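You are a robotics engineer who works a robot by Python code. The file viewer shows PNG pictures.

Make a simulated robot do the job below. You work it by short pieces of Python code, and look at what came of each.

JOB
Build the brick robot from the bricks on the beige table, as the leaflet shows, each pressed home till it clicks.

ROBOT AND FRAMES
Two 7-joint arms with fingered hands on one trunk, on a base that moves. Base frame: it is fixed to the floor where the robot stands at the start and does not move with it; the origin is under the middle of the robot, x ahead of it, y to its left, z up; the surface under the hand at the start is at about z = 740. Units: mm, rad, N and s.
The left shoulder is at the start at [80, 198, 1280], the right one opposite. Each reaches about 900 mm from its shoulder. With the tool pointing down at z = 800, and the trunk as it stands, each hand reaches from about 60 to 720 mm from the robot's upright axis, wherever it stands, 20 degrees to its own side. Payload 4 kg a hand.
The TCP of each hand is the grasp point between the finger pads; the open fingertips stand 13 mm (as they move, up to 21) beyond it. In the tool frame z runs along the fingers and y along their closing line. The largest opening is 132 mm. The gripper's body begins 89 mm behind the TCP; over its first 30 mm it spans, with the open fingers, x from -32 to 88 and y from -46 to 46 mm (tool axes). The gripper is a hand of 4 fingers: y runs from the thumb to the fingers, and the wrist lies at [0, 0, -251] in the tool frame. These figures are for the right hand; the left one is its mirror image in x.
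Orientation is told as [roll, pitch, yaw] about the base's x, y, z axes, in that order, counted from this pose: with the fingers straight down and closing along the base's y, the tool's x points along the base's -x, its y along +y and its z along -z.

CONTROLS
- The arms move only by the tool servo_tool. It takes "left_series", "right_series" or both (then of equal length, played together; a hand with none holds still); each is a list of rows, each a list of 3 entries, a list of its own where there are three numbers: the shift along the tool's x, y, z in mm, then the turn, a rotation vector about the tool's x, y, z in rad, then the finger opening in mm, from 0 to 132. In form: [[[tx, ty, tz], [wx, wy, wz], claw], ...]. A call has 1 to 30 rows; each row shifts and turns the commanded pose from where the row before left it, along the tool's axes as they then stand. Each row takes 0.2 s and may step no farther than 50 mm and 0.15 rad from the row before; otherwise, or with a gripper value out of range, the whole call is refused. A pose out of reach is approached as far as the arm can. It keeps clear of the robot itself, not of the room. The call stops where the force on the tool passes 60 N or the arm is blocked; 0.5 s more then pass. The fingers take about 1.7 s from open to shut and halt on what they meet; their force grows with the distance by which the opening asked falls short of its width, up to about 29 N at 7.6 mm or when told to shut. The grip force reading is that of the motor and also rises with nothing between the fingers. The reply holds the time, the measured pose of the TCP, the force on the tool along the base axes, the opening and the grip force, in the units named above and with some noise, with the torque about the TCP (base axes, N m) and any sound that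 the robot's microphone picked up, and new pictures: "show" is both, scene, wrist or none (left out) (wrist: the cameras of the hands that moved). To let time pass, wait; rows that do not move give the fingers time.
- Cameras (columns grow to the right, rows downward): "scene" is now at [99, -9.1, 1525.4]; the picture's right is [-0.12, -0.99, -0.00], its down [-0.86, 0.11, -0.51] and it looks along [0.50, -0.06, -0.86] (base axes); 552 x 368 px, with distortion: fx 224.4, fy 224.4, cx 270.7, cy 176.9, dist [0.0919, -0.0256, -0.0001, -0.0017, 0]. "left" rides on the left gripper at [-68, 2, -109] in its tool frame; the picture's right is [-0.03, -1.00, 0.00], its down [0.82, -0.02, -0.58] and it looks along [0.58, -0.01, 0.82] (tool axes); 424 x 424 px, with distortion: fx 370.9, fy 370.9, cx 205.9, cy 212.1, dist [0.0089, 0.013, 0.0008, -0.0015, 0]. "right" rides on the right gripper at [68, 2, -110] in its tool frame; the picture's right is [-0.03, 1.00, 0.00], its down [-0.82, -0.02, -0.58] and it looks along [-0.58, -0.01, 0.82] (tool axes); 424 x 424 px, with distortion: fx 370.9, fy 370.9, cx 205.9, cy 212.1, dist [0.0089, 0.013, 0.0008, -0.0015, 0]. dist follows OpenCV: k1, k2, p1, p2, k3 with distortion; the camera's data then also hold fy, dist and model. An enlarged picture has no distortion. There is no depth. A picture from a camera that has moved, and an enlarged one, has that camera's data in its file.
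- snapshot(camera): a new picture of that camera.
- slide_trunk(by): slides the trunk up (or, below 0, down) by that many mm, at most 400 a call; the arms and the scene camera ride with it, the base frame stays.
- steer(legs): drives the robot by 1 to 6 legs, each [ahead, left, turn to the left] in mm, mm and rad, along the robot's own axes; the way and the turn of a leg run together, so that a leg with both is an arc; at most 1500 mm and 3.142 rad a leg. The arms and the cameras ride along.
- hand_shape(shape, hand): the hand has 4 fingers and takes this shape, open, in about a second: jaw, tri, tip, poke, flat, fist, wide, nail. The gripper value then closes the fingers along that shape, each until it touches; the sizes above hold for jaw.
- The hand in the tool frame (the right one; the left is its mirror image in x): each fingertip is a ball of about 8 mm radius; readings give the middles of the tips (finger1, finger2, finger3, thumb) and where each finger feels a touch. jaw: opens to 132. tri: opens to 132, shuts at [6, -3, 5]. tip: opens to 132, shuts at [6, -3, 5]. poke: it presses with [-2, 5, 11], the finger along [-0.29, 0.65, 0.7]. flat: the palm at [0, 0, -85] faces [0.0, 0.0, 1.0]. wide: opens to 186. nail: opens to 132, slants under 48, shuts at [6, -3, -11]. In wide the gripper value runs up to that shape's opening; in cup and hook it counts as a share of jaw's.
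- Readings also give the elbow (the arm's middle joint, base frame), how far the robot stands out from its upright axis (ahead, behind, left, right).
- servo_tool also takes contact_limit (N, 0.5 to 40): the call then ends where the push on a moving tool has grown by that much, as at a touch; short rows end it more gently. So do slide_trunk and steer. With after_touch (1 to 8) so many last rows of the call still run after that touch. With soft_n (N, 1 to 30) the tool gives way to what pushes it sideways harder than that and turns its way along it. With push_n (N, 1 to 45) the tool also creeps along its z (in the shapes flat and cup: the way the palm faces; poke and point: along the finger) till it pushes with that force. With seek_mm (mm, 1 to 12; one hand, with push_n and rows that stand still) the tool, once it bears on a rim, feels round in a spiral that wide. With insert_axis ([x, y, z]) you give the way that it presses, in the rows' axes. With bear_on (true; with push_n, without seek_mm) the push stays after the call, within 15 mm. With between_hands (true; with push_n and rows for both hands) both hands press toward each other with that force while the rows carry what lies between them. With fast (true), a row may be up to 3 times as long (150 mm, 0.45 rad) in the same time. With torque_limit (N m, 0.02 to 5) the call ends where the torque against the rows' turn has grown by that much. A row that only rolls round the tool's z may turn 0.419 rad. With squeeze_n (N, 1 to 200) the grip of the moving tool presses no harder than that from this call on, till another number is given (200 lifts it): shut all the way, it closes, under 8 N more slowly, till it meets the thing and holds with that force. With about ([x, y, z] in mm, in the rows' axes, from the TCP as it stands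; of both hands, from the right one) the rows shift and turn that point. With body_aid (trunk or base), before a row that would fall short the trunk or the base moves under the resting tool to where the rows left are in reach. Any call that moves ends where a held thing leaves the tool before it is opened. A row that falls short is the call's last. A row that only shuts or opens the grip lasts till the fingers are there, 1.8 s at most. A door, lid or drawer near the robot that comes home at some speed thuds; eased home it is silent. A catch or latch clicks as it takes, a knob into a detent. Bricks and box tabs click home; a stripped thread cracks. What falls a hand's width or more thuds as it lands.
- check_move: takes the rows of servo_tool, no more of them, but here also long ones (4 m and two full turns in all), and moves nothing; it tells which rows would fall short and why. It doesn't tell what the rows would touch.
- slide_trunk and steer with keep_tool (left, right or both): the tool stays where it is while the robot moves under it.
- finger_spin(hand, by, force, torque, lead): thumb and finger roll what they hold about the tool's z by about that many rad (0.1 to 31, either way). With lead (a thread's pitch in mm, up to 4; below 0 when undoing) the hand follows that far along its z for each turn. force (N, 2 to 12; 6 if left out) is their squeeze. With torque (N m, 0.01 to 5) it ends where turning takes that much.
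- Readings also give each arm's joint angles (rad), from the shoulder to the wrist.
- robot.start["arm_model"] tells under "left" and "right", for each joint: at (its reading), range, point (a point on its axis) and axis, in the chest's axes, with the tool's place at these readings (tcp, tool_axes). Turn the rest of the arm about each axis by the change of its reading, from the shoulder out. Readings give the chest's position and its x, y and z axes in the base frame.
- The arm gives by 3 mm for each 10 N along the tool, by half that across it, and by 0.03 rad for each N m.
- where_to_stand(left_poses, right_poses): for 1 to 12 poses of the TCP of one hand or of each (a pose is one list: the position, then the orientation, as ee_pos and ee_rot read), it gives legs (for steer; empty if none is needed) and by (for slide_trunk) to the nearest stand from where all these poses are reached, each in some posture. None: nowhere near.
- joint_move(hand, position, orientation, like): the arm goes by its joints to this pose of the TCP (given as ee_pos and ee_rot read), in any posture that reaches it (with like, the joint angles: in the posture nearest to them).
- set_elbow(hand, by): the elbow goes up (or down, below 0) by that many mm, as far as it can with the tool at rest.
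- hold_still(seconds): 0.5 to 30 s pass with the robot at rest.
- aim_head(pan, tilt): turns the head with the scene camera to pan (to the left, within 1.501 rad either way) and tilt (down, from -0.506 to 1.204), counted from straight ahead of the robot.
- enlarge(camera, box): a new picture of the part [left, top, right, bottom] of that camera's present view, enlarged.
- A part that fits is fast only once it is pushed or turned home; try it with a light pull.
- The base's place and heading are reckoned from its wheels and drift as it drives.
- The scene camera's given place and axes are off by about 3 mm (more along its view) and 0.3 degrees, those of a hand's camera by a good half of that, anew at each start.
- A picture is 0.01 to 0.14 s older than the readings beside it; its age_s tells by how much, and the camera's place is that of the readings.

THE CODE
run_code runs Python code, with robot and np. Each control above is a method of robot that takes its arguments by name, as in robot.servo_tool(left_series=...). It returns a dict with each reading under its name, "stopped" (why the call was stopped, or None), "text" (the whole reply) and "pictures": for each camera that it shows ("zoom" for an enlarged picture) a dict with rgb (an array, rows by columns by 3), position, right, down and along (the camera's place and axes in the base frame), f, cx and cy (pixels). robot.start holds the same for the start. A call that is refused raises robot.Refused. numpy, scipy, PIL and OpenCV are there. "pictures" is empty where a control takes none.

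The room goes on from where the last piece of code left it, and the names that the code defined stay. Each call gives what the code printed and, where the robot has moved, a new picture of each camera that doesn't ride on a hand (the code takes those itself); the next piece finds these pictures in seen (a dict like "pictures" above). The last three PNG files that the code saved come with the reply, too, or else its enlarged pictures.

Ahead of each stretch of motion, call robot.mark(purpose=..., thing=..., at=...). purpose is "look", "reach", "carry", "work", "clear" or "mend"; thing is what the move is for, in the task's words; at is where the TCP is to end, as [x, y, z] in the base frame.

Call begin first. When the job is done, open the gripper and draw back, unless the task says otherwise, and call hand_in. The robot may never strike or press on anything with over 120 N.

Request:
begin()

```text
The code runs in /workdir/runs/start0.
time_s: 0.0
left_ee_pos: [448.5, 98.2, 941.5]
left_ee_rot: [0.001, 0.002, 0.001]
left_contact_force: [0.1, 1.1, -0.3]
left_moment: [0.02, 0.01, -0.03]
left_gripper_width: 132.1
left_gripper_force: 0.1
left_shape: jaw
left_fingertips: [[-17.9, 74.1, 5.0], [18.0, 73.4, 5.4], [17.7, -74.4, 5.0], [-17.9, -74.2, 5.1]]
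left_joint angles: [-0.264, -0.456, 1.553, 0.949, 1.901, 2.803, -2.55]
left_elbow: [169.8, 173.0, 1085.3]
right_ee_pos: [405.1, -341.1, 940.6]
right_ee_rot: [-0.001, 0.0, 0.001]
right_contact_force: [-0.1, 0.2, 0.4]
right_moment: [0.04, -0.02, 0.01]
right_gripper_width: 131.8
right_gripper_force: 0.0
right_shape: jaw
right_fingertips: [[17.9, 73.8, 4.9], [-18.3, 74.0, 4.1], [-18.1, -73.4, 4.6], [18.5, -73.8, 5.1]]
right_joint angles: [0.414, -0.588, 1.592, 1.058, 1.847, 2.861, -0.138]
right_elbow: [143.7, -223.5, 1082.5]
trunk travel left (down, up): [-690.0, 150.0]
robot x, y, heading: [-0.2, 0.3, -0.002]
stands out: [543.0, 275.0, 282.0, 423.0]
chest position: [1.6, -0.1, 1280.4]
chest axes: [[1.0, 0.0, -0.0015], [0.0, 1.0, 0.0005], [0.0015, -0.0005, 1.0]]
head pan, tilt: [-0.124, 1.038]
at 0 s; pictures: scene
```

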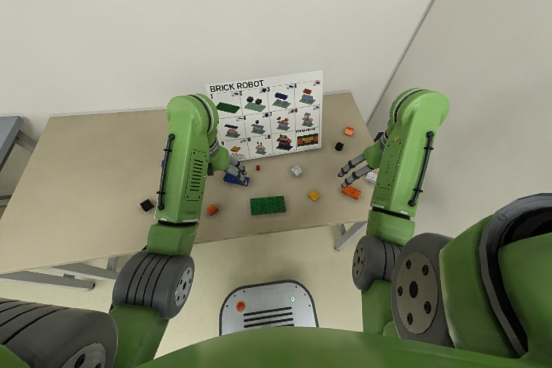

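```python
print(robot.start.keys())
print(robot.start['text'])
r=robot.enlarge(camera='scene', box=[200,65,330,165])
print(r.keys()); z=r['pictures']['zoom']; print({k:(v if k!='rgb' else v.shape) for k,v in z.items()})
r=robot.enlarge(camera='scene', box=[120,110,390,240])
```

```text
dict_keys(['stopped', 'text', 'time_s', 'left_ee_pos', 'left_ee_rot', 'left_contact_force', 'left_moment', 'left_gripper_width', 'left_gripper_force', 'left_shape', 'left_fingertips', 'left_joint angles', 'left_elbow', 'right_ee_pos', 'right_ee_rot', 'right_contact_force', 'right_moment', 'right_gripper_width', 'right_gripper_force', 'right_shape', 'right_fingertips', 'right_joint angles', 'right_elbow', 'trunk travel left (down, up)', 'robot x, y, heading', 'stands out', 'chest position', 'chest axes', 'head pan, tilt', 'pictures', 'arm_model'])
time_s: 0.0
left_ee_pos: [448.5, 98.2, 941.5]
left_ee_rot: [0.001, 0.002, 0.001]
left_contact_force: [0.1, 1.1, -0.3]
left_moment: [0.02, 0.01, -0.03]
left_gripper_width: 132.1
left_gripper_force: 0.1
left_shape: jaw
left_fingertips: [[-17.9, 74.1, 5.0], [18.0, 73.4, 5.4], [17.7, -74.4, 5.0], [-17.9, -74.2, 5.1]]
left_joint angles: [-0.264, -0.456, 1.553, 0.949, 1.901, 2.803, -2.55]
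left_elbow: [169.8, 173.0, 1085.3]
right_ee_pos: [405.1, -341.1, 940.6]
right_ee_rot: [-0.001, 0.0, 0.001]
right_contact_force: [-0.1, 0.2, 0.4]
right_moment: [0.04, -0.02, 0.01]
right_gripper_width: 131.8
right_gripper_force: 0.0
right_shape: jaw
right_fingertips: [[17.9, 73.8, 4.9], [-18.3, 74.0, 4.1], [-18.1, -73.4, 4.6], [18.5, -73.8, 5.1]]
right_joint angles: [0.414, -0.588, 1.592, 1.058, 1.847, 2.861, -0.138]
right_elbow: [143.7, -223.5, 1082.5]
trunk travel left (down, up): [-690.0, 150.0]
robot x, y, heading: [-0.2, 0.3, -0.002]
stands out: [543.0, 275.0, 282.0, 423.0]
chest position: [1.6, -0.1, 1280.4]
chest axes: [[1.0, 0.0, -0.0015], [0.0, 1.0, 0.0005], [0.0015, -0.0005, 1.0]]
head pan, tilt: [-0.124, 1.038]
dict_keys(['stopped', 'text', '3.81 times; it has an f, cx and cy of its own', 'pictures'])
{'position': array([  99. ,   -9.1, 1525.4]), 'right': array([-1.239e-01, -9.923e-01, -3.000e-04]), 'down': array([-0.8557,  0.107 , -0.5063]), 'along': array([ 0.5024, -0.0625, -0.8624]), 'f': 854.0, 'cx': 296.8, 'cy': 417.1, 'age_s': 0.027, 'rgb': (372, 552, 3)}
at 0 s; pictures: 002_zoom.png, 003_zoom.png
```

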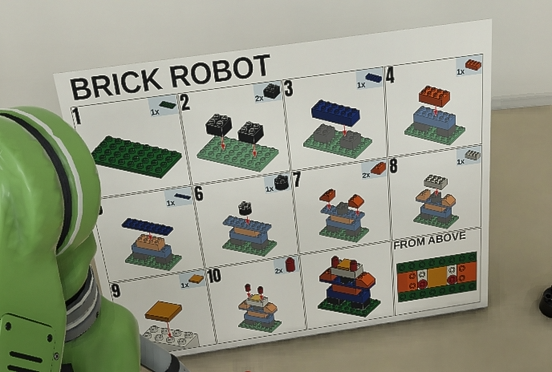

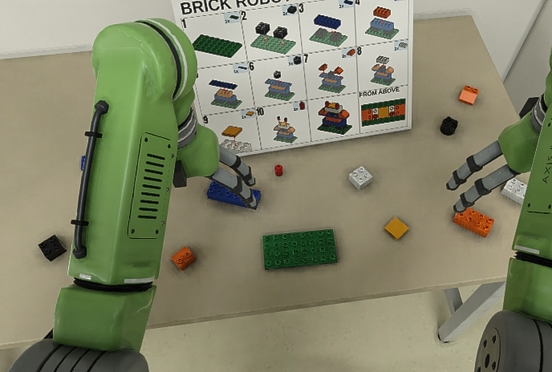

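```python
from PIL import Image
import cv2
def zoom(box,cam='scene',name=None,scale=1):
    r=robot.enlarge(camera=cam, box=list(box)); z=r['pictures']['zoom']
    if name:
        im=Image.fromarray(z['rgb'])
        if scale!=1: im=im.resize((int(im.width*scale),int(im.height*scale)),Image.LANCZOS)
        im.save(name)
    return z
z1=zoom([210,82,270,122],name='a.png',scale=2)
z2=zoom([265,75,325,115],name='b.png',scale=2)
z3=zoom([215,108,275,148],name='c.png',scale=2)
print(z1['f'],z1['rgb'].shape)
```

```text
2088.6 (372, 552, 3)
at 0 s; pictures: a.png, b.png, c.png
```

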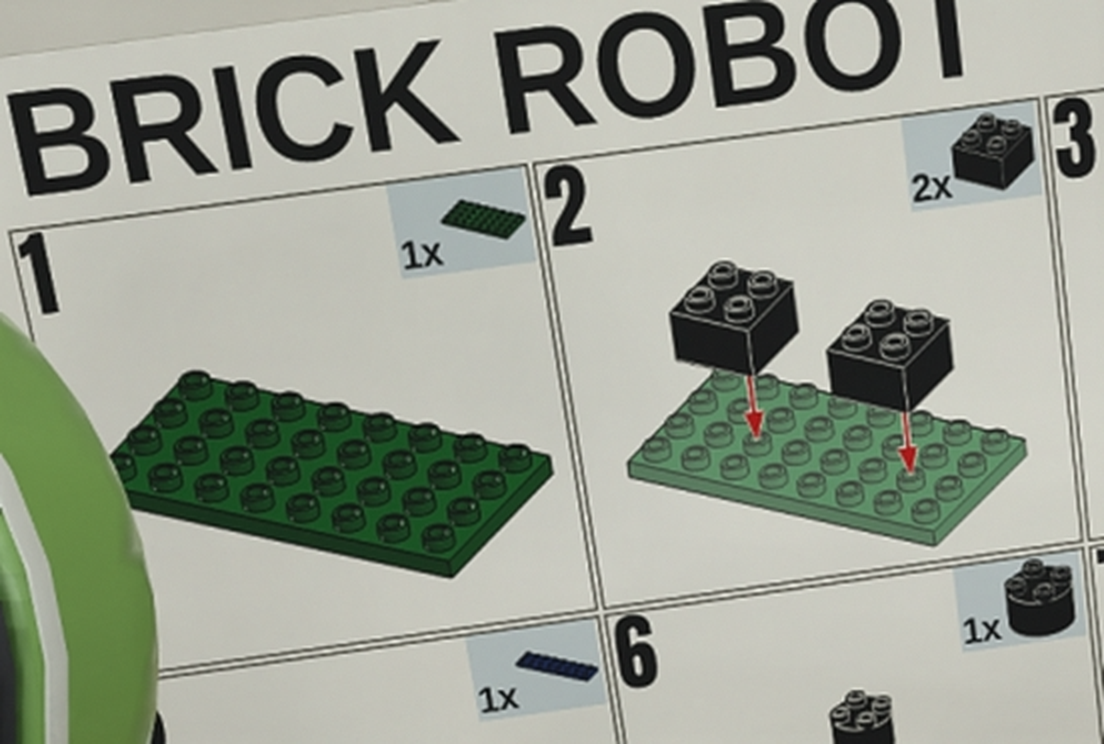

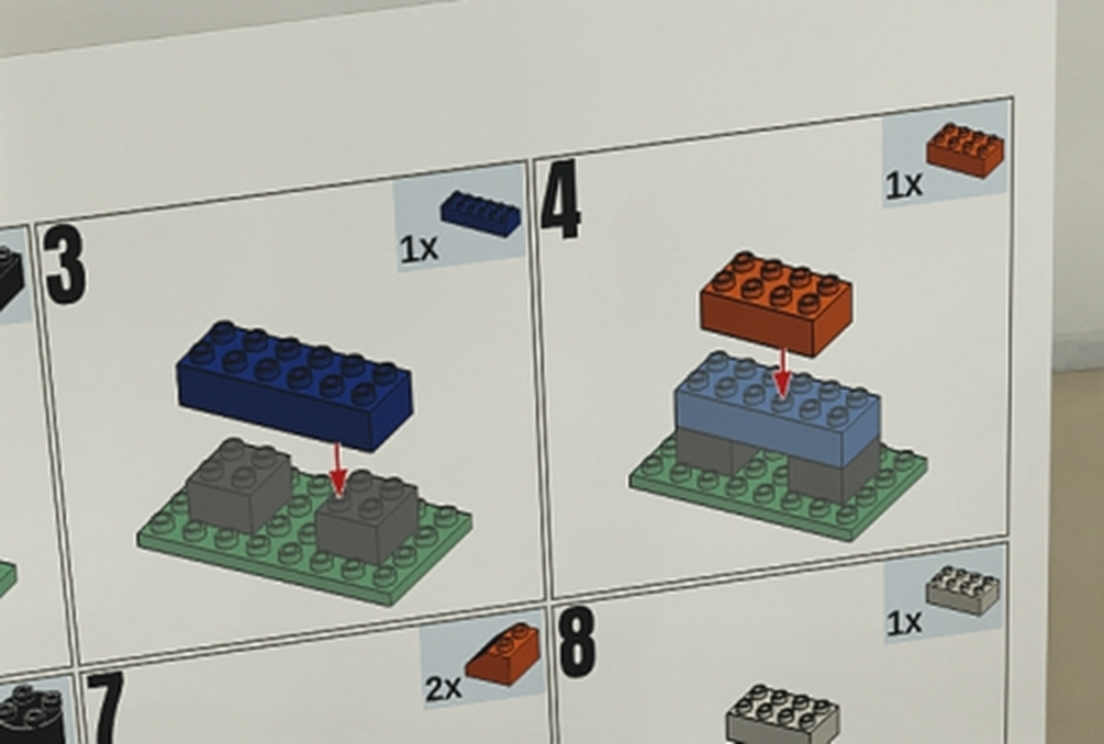

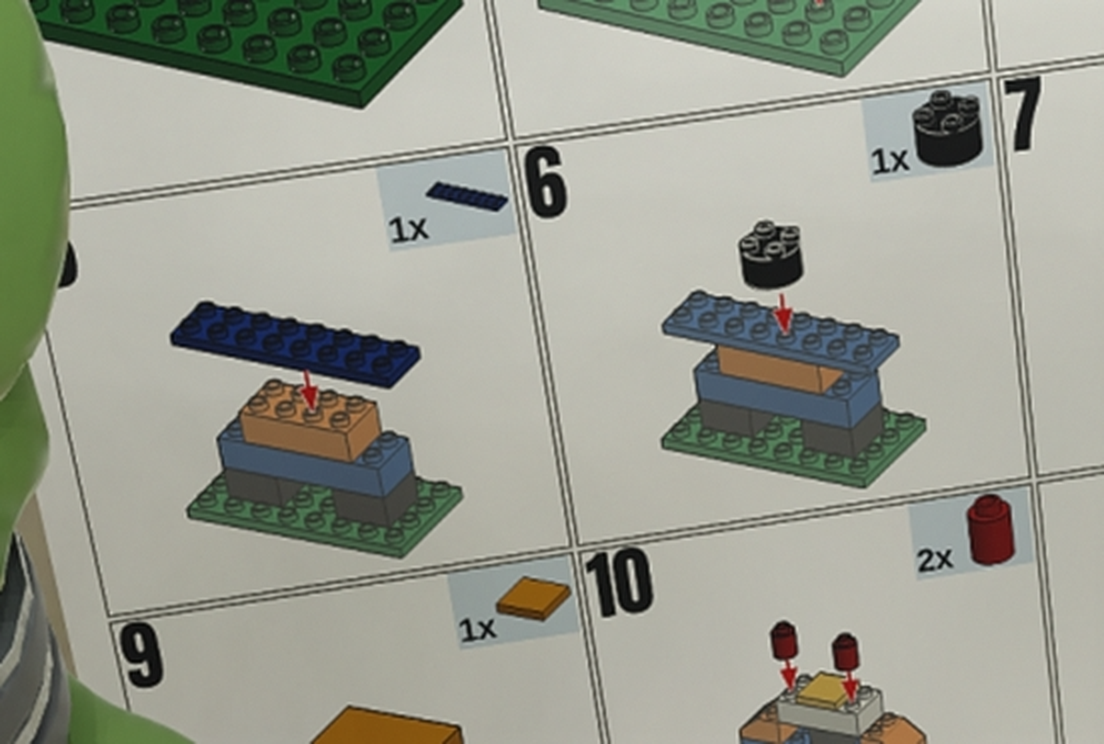

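```python
z1=zoom([268,103,322,139],name='a.png',scale=2)
z2=zoom([222,130,276,166],name='b.png',scale=2)
z3=zoom([270,125,324,161],name='c.png',scale=2)
```

```text
at 0 s; pictures: a.png, b.png, c.png
```

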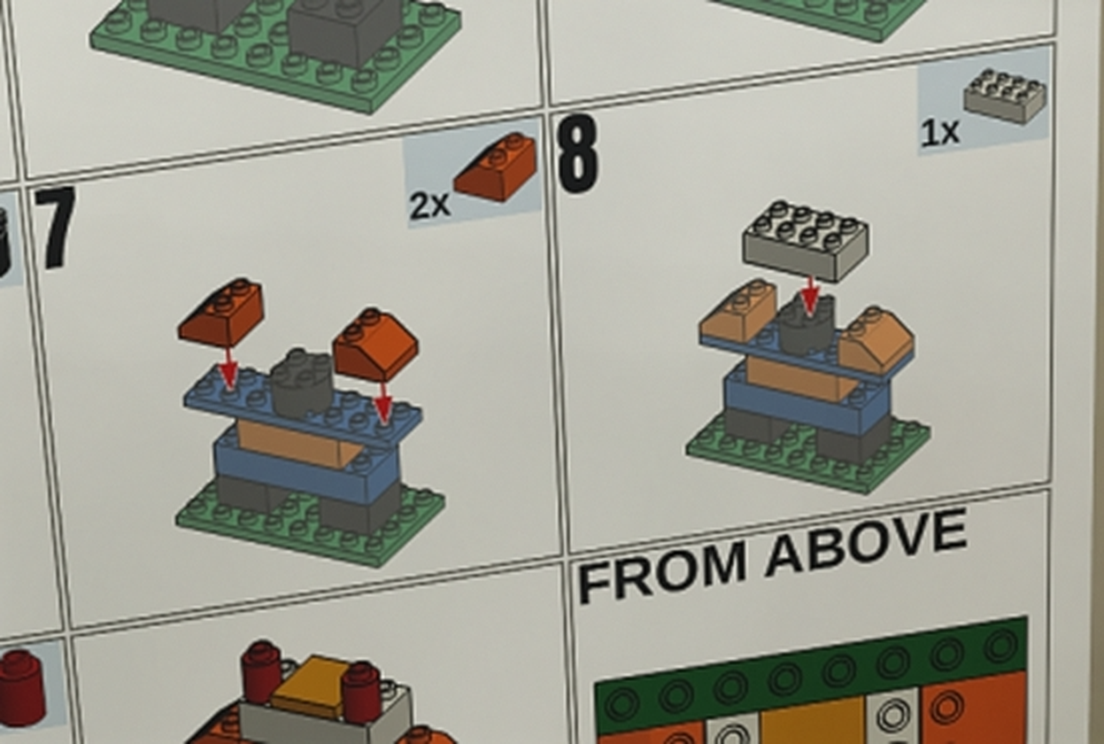

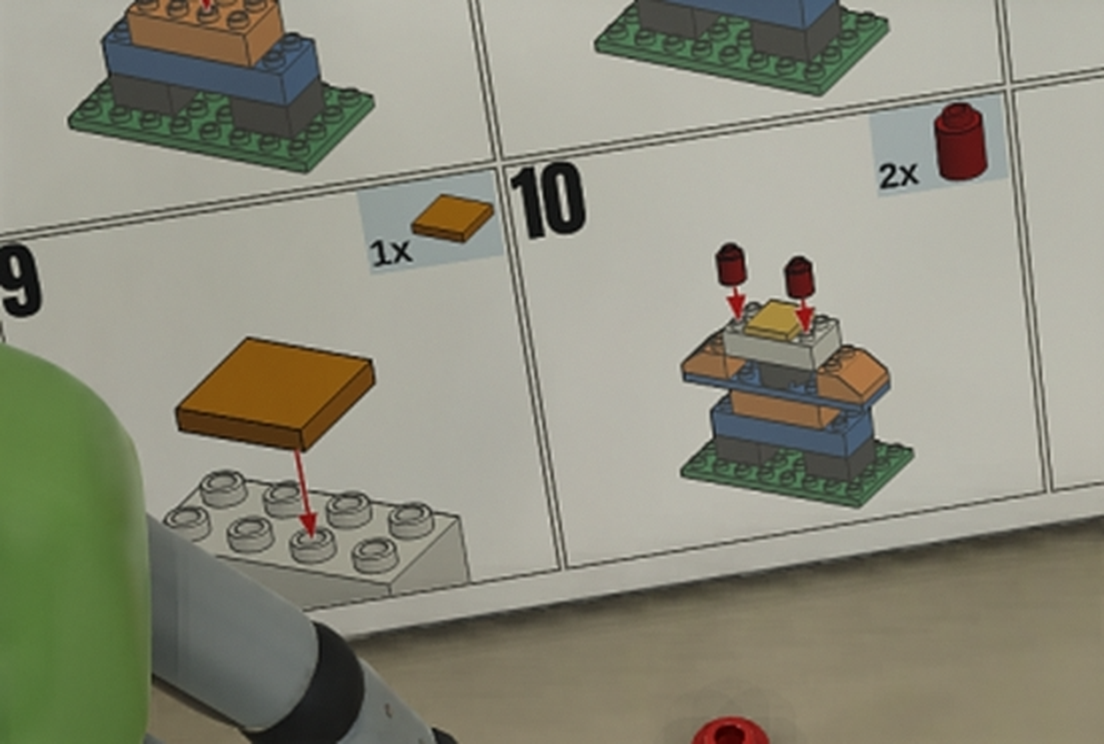

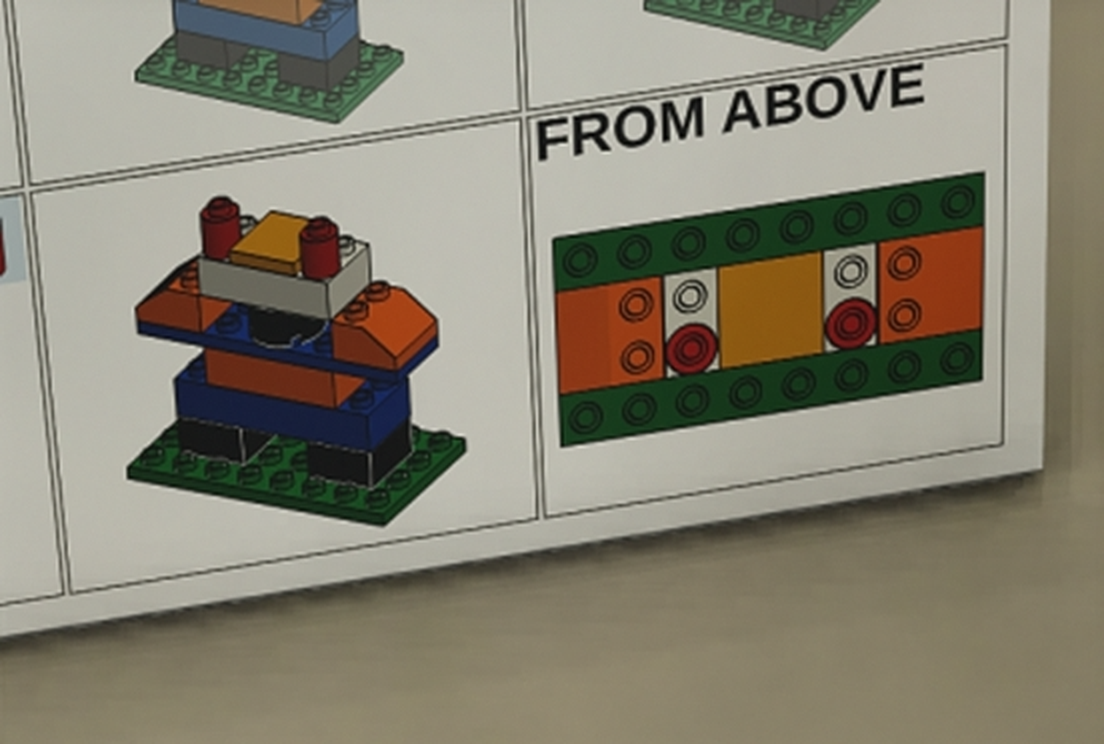

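```python
z1=zoom([130,150,230,230],name='a.png',scale=2)
z2=zoom([215,150,315,220],name='b.png',scale=2)
z3=zoom([295,115,400,210],name='c.png',scale=2)
```

```text
at 0 s; pictures: a.png, b.png, c.png
```

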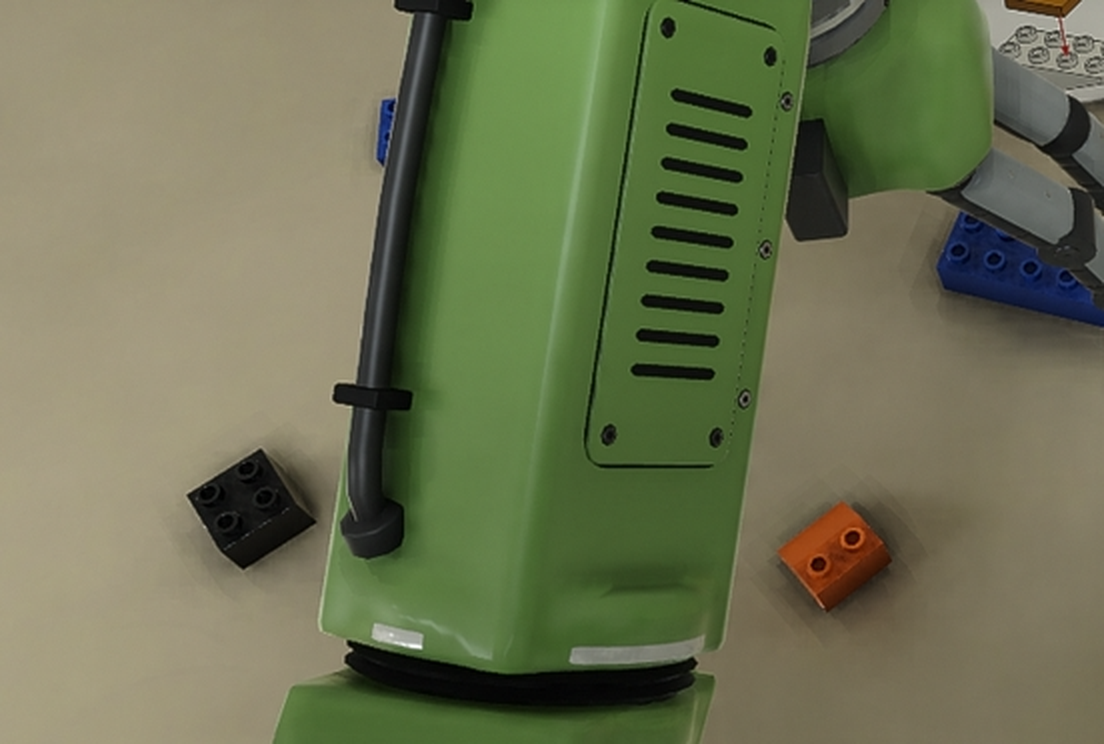

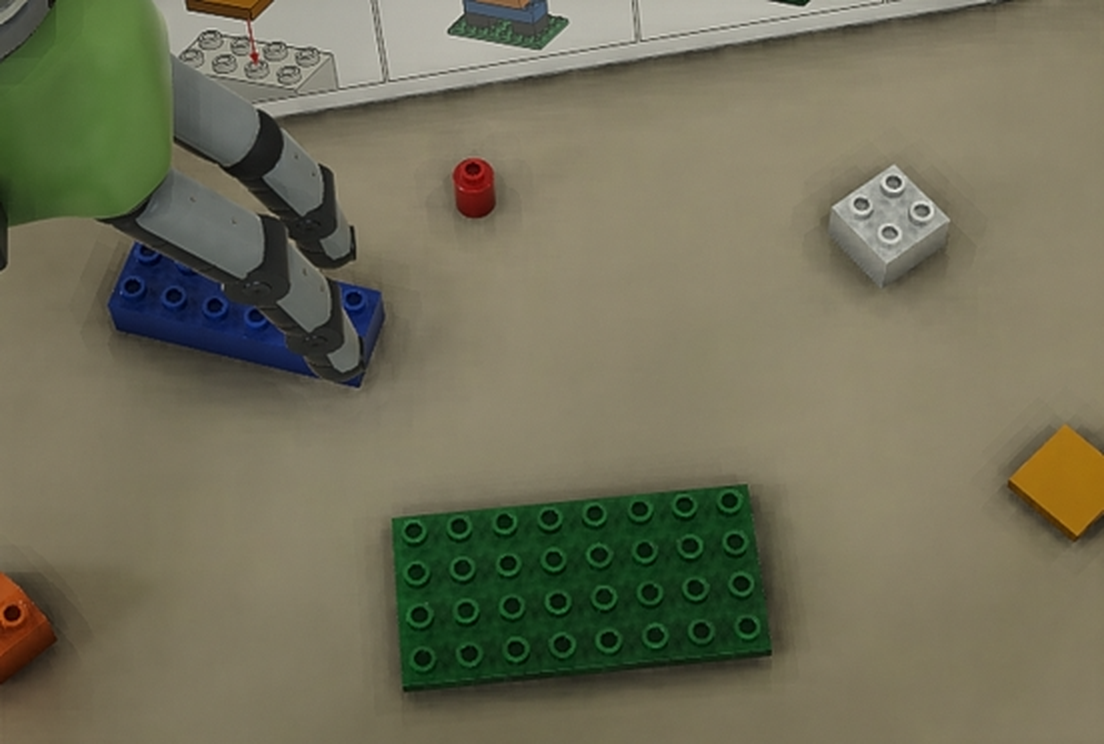

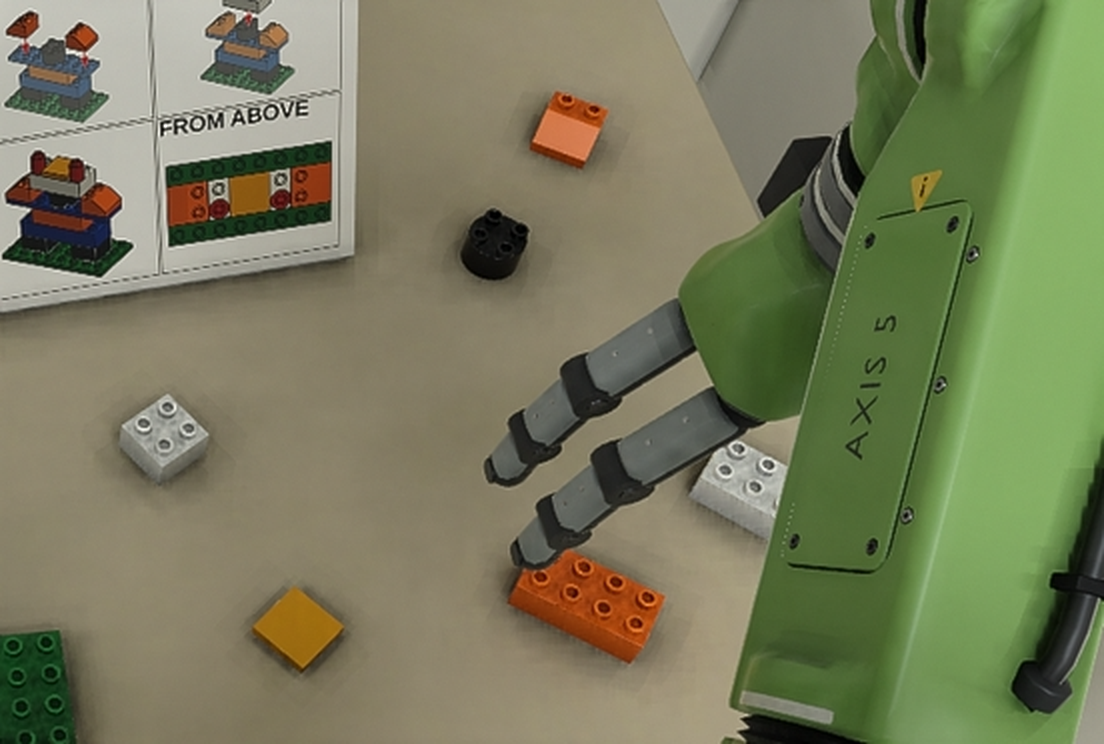

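```python
for c,n in (('left','a.png'),('right','b.png')):
    r=robot.snapshot(camera=c); p=r['pictures'][c]
    print({k:(v if k!='rgb' else v.shape) for k,v in p.items()})
    Image.fromarray(p['rgb']).resize((848,848),Image.LANCZOS).save(n)
r=robot.snapshot(camera='scene'); p=r['pictures']['scene']
print({k:(v if k!='rgb' else v.shape) for k,v in p.items()})
Image.fromarray(p['rgb']).resize((1104,736),Image.LANCZOS).save('c.png')
print(robot.start['arm_model'])
```

```text
{'position': array([ 517.2,  100.8, 1049.5]), 'right': array([ 0.0272, -0.9997, -0.0012]), 'down': array([-0.8159, -0.023 ,  0.5778]), 'along': array([-0.5776, -0.0147, -0.8161]), 'f': 370.9, 'cx': 205.9, 'cy': 212.1, 'fy': 370.9, 'dist': array([ 0.0089,  0.013 ,  0.0008, -0.0015,  0.    ]), 'model': 'radial', 'age_s': 0.026, 'rgb': (424, 424, 3)}
{'position': array([ 337.9, -339.1, 1050.3]), 'right': array([2.480e-02, 9.997e-01, 3.000e-04]), 'down': array([ 0.8164, -0.0204,  0.5771]), 'along': array([ 0.5769, -0.0141, -0.8166]), 'f': 370.9, 'cx': 205.9, 'cy': 212.1, 'fy': 370.9, 'dist': array([ 0.0089,  0.013 ,  0.0008, -0.0015,  0.    ]), 'model': 'radial', 'age_s': 0.025, 'rgb': (424, 424, 3)}
{'position': array([  99. ,   -9.1, 1525.4]), 'right': array([-1.239e-01, -9.923e-01, -3.000e-04]), 'down': array([-0.8557,  0.107 , -0.5063]), 'along': array([ 0.5024, -0.0625, -0.8624]), 'f': 224.4, 'cx': 270.7, 'cy': 176.9, 'fy': 224.4, 'dist': array([ 0.0919, -0.0256, -0.0001, -0.0017,  0.    ]), 'model': 'radial', 'age_s': 0.027, 'rgb': (368, 552, 3)}
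{'left': {'at': [-0.26267, -0.45623, 1.55352, 0.94859, 1.90031, 2.80282, -2.5494], 'range': [[-1.8675, 1.8675], [-1.15192, 2.16421], [-0.45379, 1.65806], [0.03491, 2.56563], [-2.86234, 2.86234], [-2.86234, 2.86234], [-3.00197, 3.00197]], 'point': [[77.9, 198.2, 100.2], [78.0, 198.2, 0.2], [6.8, 217.3, -150.7], [167.1, 174.2, -195.0], [266.8, 147.4, -182.2], [444.8, 99.5, -86.9], [445.0, 99.5, -156.9]], 'axis': [[-0.0015, 0.0005, 1.0], [-0.2597, -0.9657, 0.0001], [-0.2597, -0.9657, 0.0001], [-0.2597, -0.9657, 0.0001], [-0.858, 0.2307, -0.459], [-0.7195, 0.4836, 0.4984], [-0.0021, 0.0006, 1.0]], 'slides': [False, False, False, False, False, False, False], 'tcp': [445.4, 99.4, -338.3], 'tool_axes': [[-1.0, -0.0001, -0.0021], [-0.0001, 1.0, -0.0006], [0.0021, -0.0006, -1.0]]}, 'right': {'at': [0.41434, -0.58748, 1.59104, 1.05784, 1.84743, 2.86007, -0.13788], 'range': [[-1.8675, 1.8675], [-1.15192, 2.16421], [-0.45379, 1.65806], [0.03491, 2.56563], [-2.86234, 2.86234], [-2.86234, 2.86234], [-3.00197, 3.00197]], 'point': [[77.9, -196.8, 100.4], [78.0, -196.9, 0.4], [-7.0, -159.5, -139.6], [140.5, -224.3, -199.2], [234.8, -265.8, -184.8], [402.2, -339.4, -86.7], [402.4, -339.5, -156.7]], 'axis': [[0.0015, -0.0005, -1.0], [-0.4025, -0.9154, -0.0002], [-0.4025, -0.9154, -0.0002], [-0.4025, -0.9154, -0.0002], [0.8067, -0.3548, 0.4725], [0.8591, -0.1193, -0.4977], [0.0028, -0.0005, -1.0]], 'slides': [False, False, False, False, False, False, False], 'tcp': [402.9, -339.6, -338.1], 'tool_axes': [[-1.0, 0.0002, -0.0027], [0.0002, 1.0, -0.0005], [0.0028, -0.0005, -1.0]]}}
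at 0 s; pictures: a.png, b.png, c.png
```

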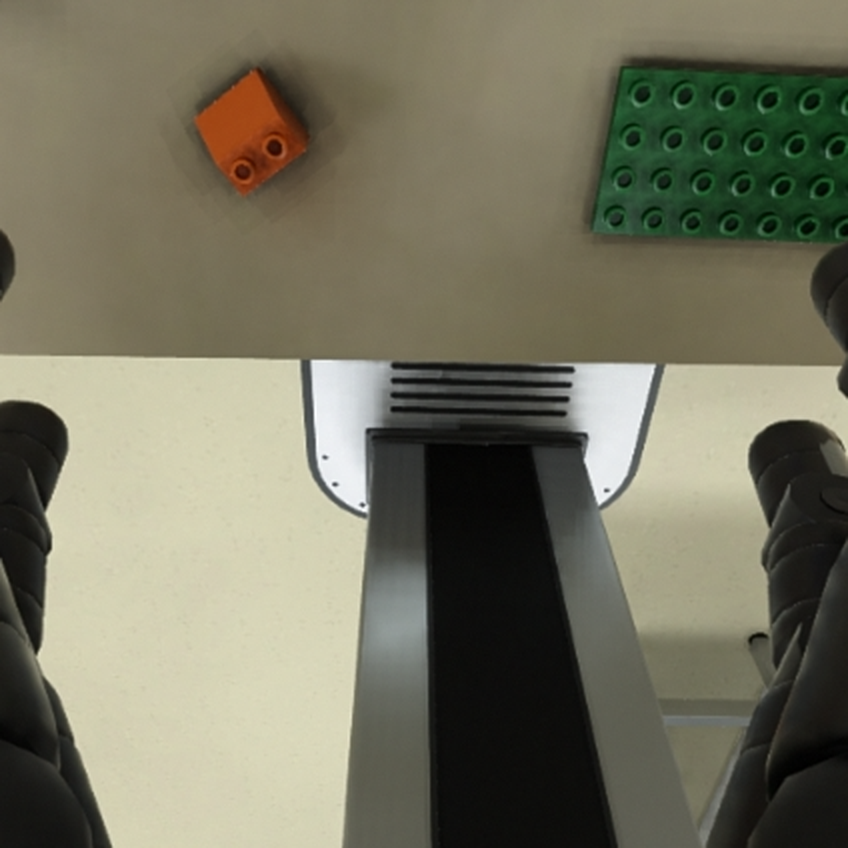

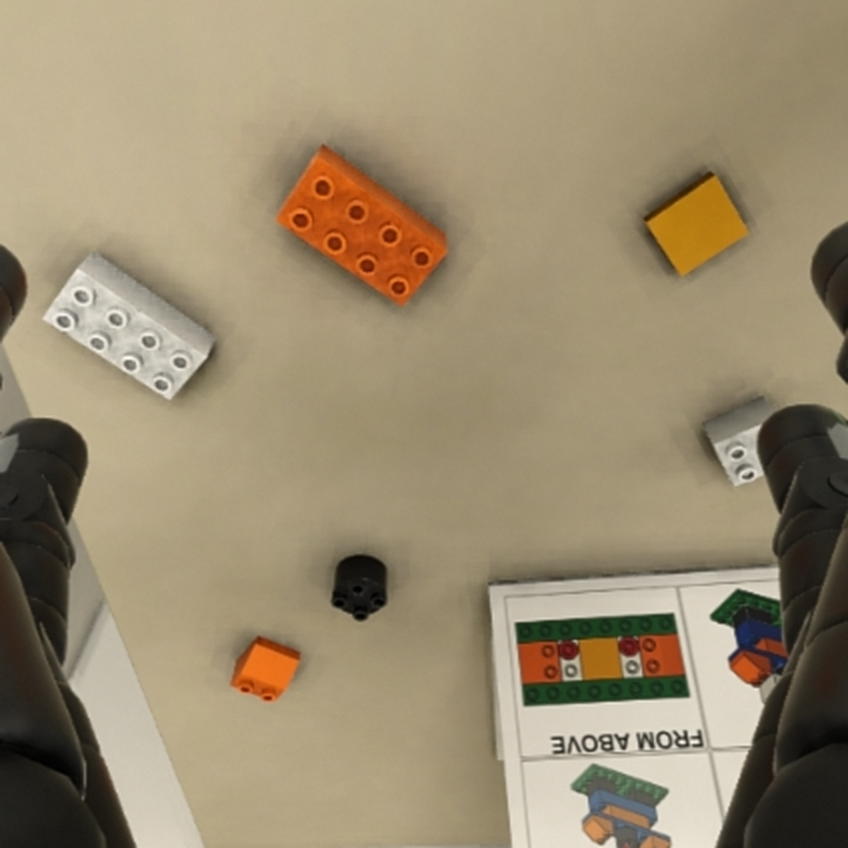

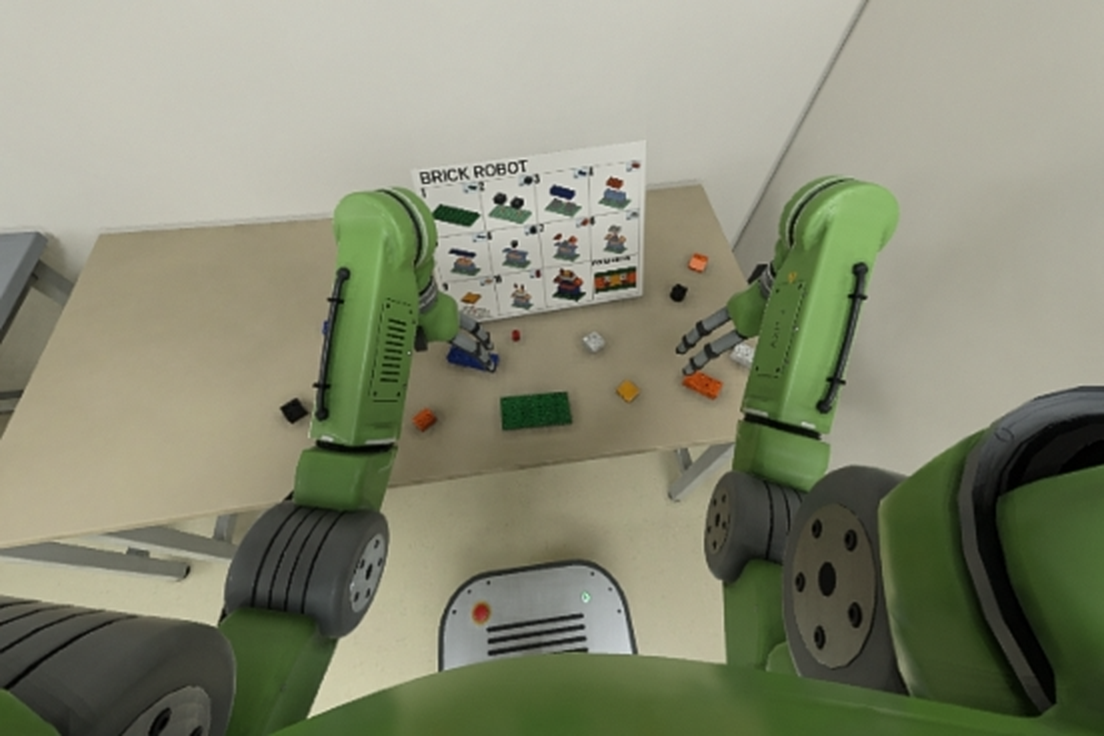

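```python
from scipy.spatial.transform import Rotation as Rot
from scipy.optimize import least_squares
from PIL import ImageDraw
np.set_printoptions(precision=2,suppress=True,linewidth=150)
R0=np.diag([-1.,1,-1])
def RM(rpy): return Rot.from_euler('xyz',rpy).as_matrix()@R0
def RPY(R): return Rot.from_matrix(R@R0.T).as_euler('xyz')
def camR(p):
    M=np.array([p['right'],p['down'],p['along']],float)
    U,_,Vt=np.linalg.svd(M); return U@Vt
def KD(p):
    K=np.array([[p['f'],0,p['cx']],[0,p.get('fy',p['f']),p['cy']],[0,0,1.]])
    return K,np.array(p.get('dist',np.zeros(5)),float)
def proj(P,p):
    P=np.atleast_2d(np.array(P,float)); Q=(P-p['position'])@camR(p).T
    K,D=KD(p)
    return cv2.projectPoints(Q,np.zeros(3),np.zeros(3),K,D)[0].reshape(-1,2)
def rays(uv,p):
    K,D=KD(p); uv=np.atleast_2d(np.array(uv,float))
    n=cv2.undistortPoints(uv.reshape(-1,1,2),K,D).reshape(-1,2)
    d=np.c_[n,np.ones(len(n))]@camR(p); return d/np.linalg.norm(d,axis=1)[:,None]
def onz(uv,p,z):
    d=rays(uv,p); t=(z-p['position'][2])/d[:,2]; return p['position']+d*t[:,None]
def save(p,name,scale=2,pts=None,lines=None,crop=None):
    im=Image.fromarray(p['rgb']); ox=oy=0
    if crop is not None: im=im.crop(crop); ox,oy=crop[:2]
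    im=im.resize((int(im.width*scale),int(im.height*scale)),Image.LANCZOS); d=ImageDraw.Draw(im)
    T=lambda q:((q[0]-ox+.5)*scale-.5,(q[1]-oy+.5)*scale-.5)
    if lines is not None:
        for L in lines: d.line([T(q) for q in L],fill=(0,255,255),width=1)
    if pts is not None:
        for q in pts:
            x,y=T(q); d.line([x-3,y,x+3,y],fill=(255,0,255)); d.line([x,y-3,x,y+3],fill=(255,0,255))
    im.save(name)
zp=zoom([243,190,293,222]); save(zp,'a.png',2)
print(zp['f'],zp['cx'],zp['cy'],zp['rgb'].shape)
zl=zoom([290,20,424,130],cam='left'); save(zl,'b.png',2)
print({k:(v if k!='rgb' else v.shape) for k,v in zl.items()})
```

```text
2480.6 305.5 -134.8 (372, 552, 3)
{'position': array([ 517.2,  100.8, 1049.5]), 'right': array([ 0.03, -1.  , -0.  ]), 'down': array([-0.82, -0.02,  0.58]), 'along': array([-0.58, -0.01, -0.82]), 'f': 1177.2, 'cx': -266.8, 'cy': 646.2, 'age_s': 0.026, 'rgb': (424, 424, 3)}
at 0 s; pictures: a.png, b.png
```

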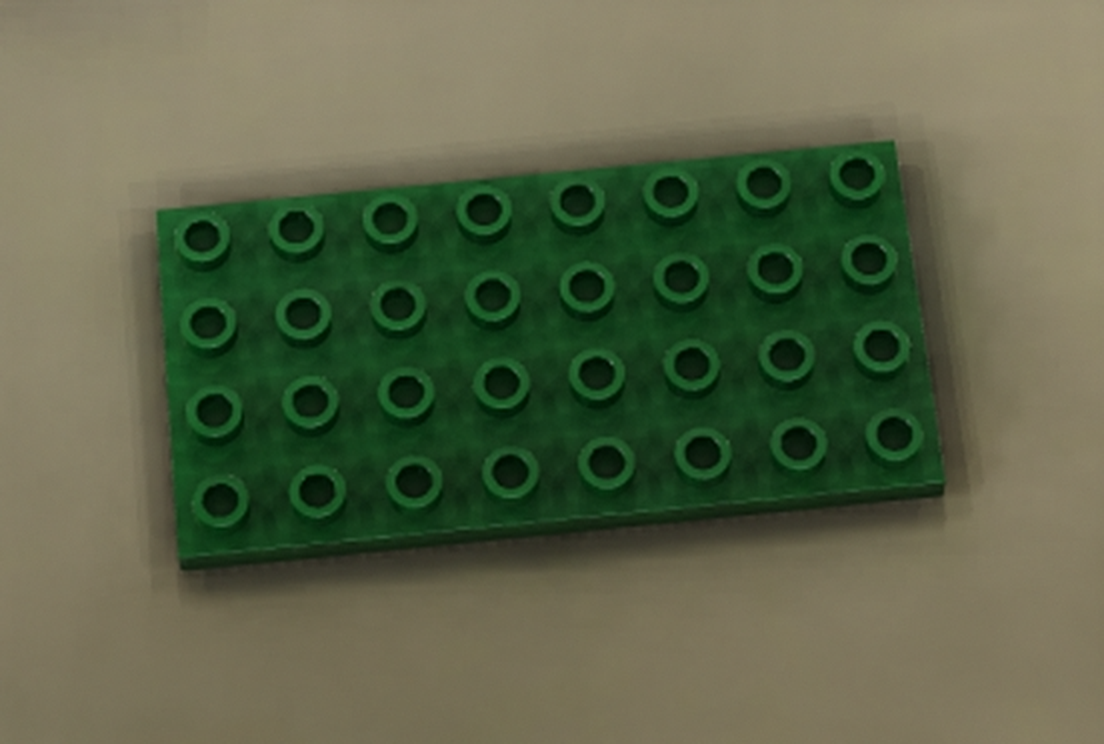

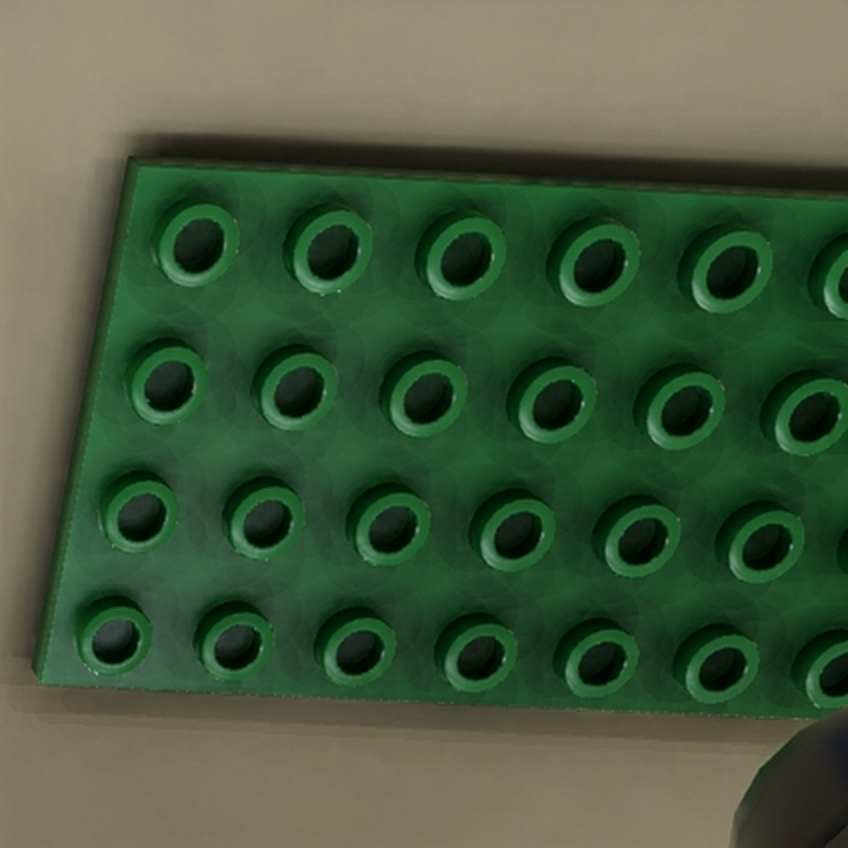

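```python
def tri(obs):
    A=np.zeros((3,3)); b=np.zeros(3)
    for uv,p in obs:
        d=rays(uv,p)[0]; M=np.eye(3)-np.outer(d,d); A+=M; b+=M@p['position']
    X=np.linalg.solve(A,b)
    return X,[np.linalg.norm(np.cross(X-p['position'],rays(uv,p)[0])) for uv,p in obs]
h=lambda q,s=2:(np.array(q,float)+.5)/s-.5
S={(0,0):(203,235),(0,4):(577,201),(3,0):(220,501),(3,4):(607,462),(0,7):(856,175),(3,7):(894,436)}
L={(0,0):(198,246),(0,4):(730,272),(3,0):(115,638),(3,4):(601,662)}
for k in L: print(k,tri([(h(S[k]),zp),(h(L[k]),zl)]))
for z in (745,750,755):
    a=onz([h(S[k]) for k in S],zp,z); b=onz([h(L[k]) for k in L],zl,z)
    print(z,np.linalg.norm(a[0]-a[4])/7,np.linalg.norm(a[0]-a[2])/3,np.linalg.norm(b[0]-b[1])/4,np.linalg.norm(b[0]-b[2])/3)
    print(a,b)
sc=robot.snapshot(camera='scene')['pictures']['scene']
for n,uv in dict(black=(293,409),slopeL=(425,419),blue6=(473,357),blueP=(325,327),red=(516,335),w22=(594,342),tile=(627,390),or24=(702,385),w24=(748,355),round=(678,292),slopeR=(698,262),leafL=(470,322),leafR=(643,297),tabFL=(0,549),tabFR=(740,442),tabBR=(703,184)).items():
    print(n,onz(h(uv),sc,750)[0])
```

```text
(0, 0) (array([459.6 ,  15.1 , 752.87]), [np.float64(1.4154243920074094), np.float64(1.4154243920074556)])
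(0, 4) (array([458.35, -48.68, 752.35]), [np.float64(1.2280874727930409), np.float64(1.2280874727931652)])
(3, 0) (array([411.87,  15.97, 751.32]), [np.float64(1.7690534009725742), np.float64(1.7690534009725625)])
(3, 4) (array([410.63, -48.09, 751.73]), [np.float64(1.3709046337892397), np.float64(1.3709046337892261)])
745 16.180270058272793 16.302163243754215 16.25747825216023 16.133571404668906
[[462.53  16.6  745.  ]
 [460.93 -48.06 745.  ]
 [413.64  17.79 745.  ]
 [412.52 -47.26 745.  ]
 [459.84 -96.63 745.  ]
 [411.16 -95.78 745.  ]] [[458.66  11.47 745.  ]
 [457.51 -53.55 745.  ]
 [410.27  12.46 745.  ]
 [408.8  -52.79 745.  ]]
750 16.076603540728758 16.19771576013201 15.990524586279106 15.868652333984683
[[460.2   16.43 750.  ]
 [458.61 -47.81 750.  ]
 [411.62  17.62 750.  ]
 [410.51 -47.02 750.  ]
 [457.53 -96.07 750.  ]
 [409.16 -95.23 750.  ]] [[459.62  12.94 750.  ]
 [458.49 -51.02 750.  ]
 [412.02  13.91 750.  ]
 [410.58 -50.27 750.  ]]
755 15.972937023184725 16.093268276509804 15.72357092039799 15.603733263300457
[[457.87  16.27 755.  ]
 [456.29 -47.56 755.  ]
 [409.6   17.45 755.  ]
 [408.5  -46.77 755.  ]
 [455.22 -95.51 755.  ]
 [407.16 -94.67 755.  ]] [[460.58  14.4  755.  ]
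 [459.47 -48.48 755.  ]
 [413.78  15.36 755.  ]
 [412.36 -47.75 755.  ]]
black [492.21 398.93 750.  ]
slopeL [440.86 164.21 750.  ]
blue6 [561.57  71.59 750.  ]
blueP [669.27 364.01 750.  ]
red [602.95 -18.2  750.  ]
w22 [ 566.38 -174.07  750.  ]
tile [ 452.2  -216.69  750.  ]
or24 [ 445.45 -360.02  750.  ]
w24 [ 498.73 -468.15  750.  ]
round [ 669.09 -376.55  750.  ]
slopeR [ 745.67 -443.13  750.  ]
leafL [646.81  73.72 750.  ]
leafR [ 665.69 -299.14  750.  ]
tabFL [315.4  781.08 750.  ]
tabFR [ 328.73 -390.96  750.  ]
tabBR [ 992.12 -528.22  750.  ]
at 0 s; pictures: none, as the robot has not moved
```

```python
from scipy.ndimage import map_coordinates, gaussian_filter
DIM=dict(P=16.0,ro=4.7,ri=3.0,sh=4.0,gap=0.1)
def circ(c,r,n=20):
    a=np.linspace(0,2*np.pi,n,endpoint=False)
    return np.c_[c[0]+r*np.cos(a),c[1]+r*np.sin(a),np.full(n,c[2])],np.c_[-np.sin(a),np.cos(a),np.zeros(n)]
def seg(a,b,step=2.0,m=1.0):
    a=np.array(a,float);b=np.array(b,float);L=np.linalg.norm(b-a);t=(b-a)/L
    s=np.linspace(m,L-m,max(2,int(L/step))); return a+s[:,None]*t,np.tile(t,(len(s),1))
def studs(nx,ny): return [((i-(nx-1)/2)*DIM['P'],(j-(ny-1)/2)*DIM['P']) for i in range(nx) for j in range(ny)]
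# brick frame: origin middle of underside, x along nx, z up
def model(b,cam,D=None):
    D=D or DIM; nx,ny,H=b['nx'],b['ny'],b['H']; kind=b.get('kind','box'); E=[]
    a=nx*D['P']/2-D['gap']; c=ny*D['P']/2-D['gap']
    st=b.get('studs',studs(nx,ny))
    for s in st:
        E.append(circ((s[0],s[1],H+D['sh']),D['ri'])+('in',))
        if b.get('outer',True): E.append(circ((s[0],s[1],H+D['sh']),D['ro'])+('out',))
    if b.get('body',True):
      if kind=='box':
        C=[(a,c),(-a,c),(-a,-c),(a,-c)]; N=[(0,1),(-1,0),(0,-1),(1,0)]
        vis=[(cam[0]-C[i][0])*N[i][0]+(cam[1]-C[i][1])*N[i][1]>0 for i in range(4)]
        for i in range(4):
            p,q=C[i],C[(i+1)%4]
            E.append(seg((*p,H),(*q,H))+('top',))
            if vis[i] and b.get('bottom',True): E.append(seg((*p,0),(*q,0))+('bot',))
            if (vis[i] or vis[i-1]) and b.get('vert',True): E.append(seg((*p,0),(*p,H))+('vert',))
      elif kind=='round':
        E.append(circ((0,0,H),a,48)+('top',))
        P,T=circ((0,0,0),a,48); m=((cam[:2]-P[:,:2])*P[:,:2]).sum(1)>0
        if b.get('bottom',True): E.append((P[m],T[m],'bot'))
        d=np.hypot(*cam[:2])
        if d>a*1.05:
            t0=np.arctan2(cam[1],cam[0]); dt=np.arccos(a/d)
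            for t in (t0+dt,t0-dt): E.append(seg((a*np.cos(t),a*np.sin(t),0),(a*np.cos(t),a*np.sin(t),H))+('vert',))
      elif kind=='slope': # low end at +x
        hl=b.get('hl',3.4); x0=b.get('x0',0.0)
        prof=[(-a,0),(-a,H),(x0,H),(a,hl),(a,0)]
        fn=[]
        for i in range(5):
            p,q=np.array(prof[i]),np.array(prof[(i+1)%5]); t=q-p; n=np.array([-t[1],t[0]])
            fn.append((cam[0]-p[0])*n[0]+(cam[2]-p[1])*n[1]>0)
        for i in range(5):
            p,q=prof[i],prof[(i+1)%5]
            if (fn[i] or fn[i-1]) and (p[1]>0 or b.get('bottom',True)): E.append(seg((p[0],-c,p[1]),(p[0],c,p[1]))+('top',))
            for s in (1,-1):
                if (fn[i] or s*cam[1]>c) and (i<4 or b.get('bottom',True)): E.append(seg((p[0],s*c,p[1]),(q[0],s*c,q[1]))+('top',))
    P=np.vstack([e[0] for e in E]);T=np.vstack([e[1] for e in E]);lab=np.concatenate([[e[2]]*len(e[0]) for e in E])
    # hide body edges behind studs
    keep=np.ones(len(P),bool); body=~np.isin(lab,['in','out'])
    for s in st:
        for zz in np.linspace(H+0.3,H+D['sh'],4):
            t=(zz-P[:,2])/(cam[2]-P[:,2]); Q=P[:,:2]+t[:,None]*(cam[:2]-P[:,:2])
            keep&=~(body&(t>0)&(np.hypot(Q[:,0]-s[0],Q[:,1]-s[1])<D['ro']+.4))
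    return P[keep],T[keep],lab[keep]
def Rv(v): return Rot.from_euler('xyz',[v[4],v[5],v[3]]).as_matrix()   # v = x,y,z,yaw,roll,pitch
def prep(p,sig=1.0):
    key='_g%g'%sig
    if key not in p:
        im=np.sqrt(p['rgb'].astype(float)+4)*16
        p[key]=np.stack([gaussian_filter(im[...,c],sig) for c in range(3)],-1)
    return p[key]
def search(p,uv,nrm,k,sig=1.0):
    im=prep(p,sig); s=np.arange(-k-1,k+1.01,0.5)
    X=uv[:,None,:]+s[None,:,None]*nrm[:,None,:]
    tg=np.c_[-nrm[:,1],nrm[:,0]]
    V=0
    for o in (-1,0,1):
        Y=X+o*tg[:,None,:]
        V=V+np.stack([map_coordinates(im[...,c],[Y[...,1],Y[...,0]],order=1,mode='nearest') for c in range(3)],-1)/3
    G=np.linalg.norm(V[:,2:]-V[:,:-2],axis=-1); ss=s[1:-1]
    Gw=G*np.exp(-0.5*(ss/(k*0.9))**2)
    i=np.clip(Gw.argmax(1),1,len(ss)-2); r=np.arange(len(uv))
    g0,g1,g2=G[r,i-1],G[r,i],G[r,i+1]; den=g0-2*g1+g2
    off=np.where(den<-1e-6,0.5*(g0-g2)/np.where(den<-1e-6,den,-1),0).clip(-1,1)
    ok=(g1>=g0-.3)&(g1>=g2-.3)&(g1>2.5)
    Hh,W=im.shape[:2]; ok&=(uv[:,0]>3)&(uv[:,0]<W-4)&(uv[:,1]>3)&(uv[:,1]<Hh-4)
    return ss[i]+off*0.5,g1,ok
def fit(b,v0,pics,free=(0,1,3),ks=(2.0,1.2,0.7,0.45,0.45),mask=None,verbose=True,prior=None,ret=False):
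    v=np.array(list(v0)+[0]*(6-len(v0)),float); free=list(free); vi=v.copy()
    for kmm in ks:
        obs=[]
        for p in pics:
            R=Rv(v); cam=R.T@(p['position']-v[:3]); P,T,lab=model(b,cam)
            W=P@R.T+v[:3]; uv=proj(W,p); t=proj(W+0.1*T@R.T,p)-uv; t/=np.linalg.norm(t,axis=1)[:,None]+1e-9
            n=np.c_[-t[:,1],t[:,0]]; sc=p['f']/((v[:3]-p['position'])@p['along'])
            d,g,ok=search(p,uv,n,max(1.5,kmm*sc))
            if mask is not None: ok&=mask(P,uv,p)
            obs.append((p,P[ok],(uv+d[:,None]*n)[ok],n[ok],np.sqrt(np.minimum(g[ok],15)/15),sc,lab[ok],len(P)))
        def res(x):
            w=v.copy(); w[free]=x; R=Rv(w)
            r=[((proj(P@R.T+w[:3],p)-q)*n).sum(1)*g/sc for p,P,q,n,g,sc,_,_ in obs if len(P)]
            if prior: r.append(np.array([(w[i]-vi[i])/s*0.1 for i,s in prior.items()]))
            return np.concatenate(r)
        s=least_squares(res,v[free],loss='cauchy',f_scale=max(0.08,kmm/5),x_scale=np.array([1,1,1,.03,.03,.03])[free]); v[free]=s.x
    r=res(s.x)
    if verbose: print('fit',v[:3],'deg',np.degrees(v[3:]),'n',len(r),'/',sum(o[7] for o in obs),'med %.3f'%np.median(abs(r)),'inl %.2f'%np.mean(abs(r)<0.2))
    return (v,obs) if ret else v
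def show(p,items,name,scale=2,gamma=1.0,crop=None):
    rgb=(255*(p['rgb']/255.)**gamma).astype(np.uint8)
    im=Image.fromarray(rgb); ox=oy=0
    if crop is not None: im=im.crop(crop); ox,oy=crop[:2]
    im=im.resize((int(im.width*scale),int(im.height*scale)),Image.LANCZOS); d=ImageDraw.Draw(im)
    for n,(b,v) in enumerate(items):
        v=np.array(list(v)+[0]*(6-len(v)),float); R=Rv(v); P,T,lab=model(b,R.T@(p['position']-v[:3]))
        for q in (proj(P@R.T+v[:3],p)-[ox,oy]+.5)*scale-.5: d.ellipse([q[0]-1,q[1]-1,q[0]+1,q[1]+1],fill=[(255,0,255),(0,255,255),(255,255,0)][n%3])
    if name: im.save(name)
    return im
GREEN=dict(nx=4,ny=8,H=6.4)
v,obs=fit(GREEN,[435,-38,740,-0.022],[zl],free=(0,1,2,3),ks=(3,2,1.2,.7,.45,.45),ret=True)
show(zl,[(GREEN,v)],'a.png')
v2=fit(GREEN,[435,-39.5,741,-0.022],[zp],free=(0,1,2,3)); show(zp,[(GREEN,v2)],'b.png')
```

```text
fit [434.21 -41.61 738.05] deg [-0.98  0.    0.  ] n 458 / 1571 med 0.074 inl 0.84
fit [432.77 -39.13 744.14] deg [-1.15  0.    0.  ] n 1107 / 1537 med 0.065 inl 0.90
at 0 s; pictures: a.png, b.png
```

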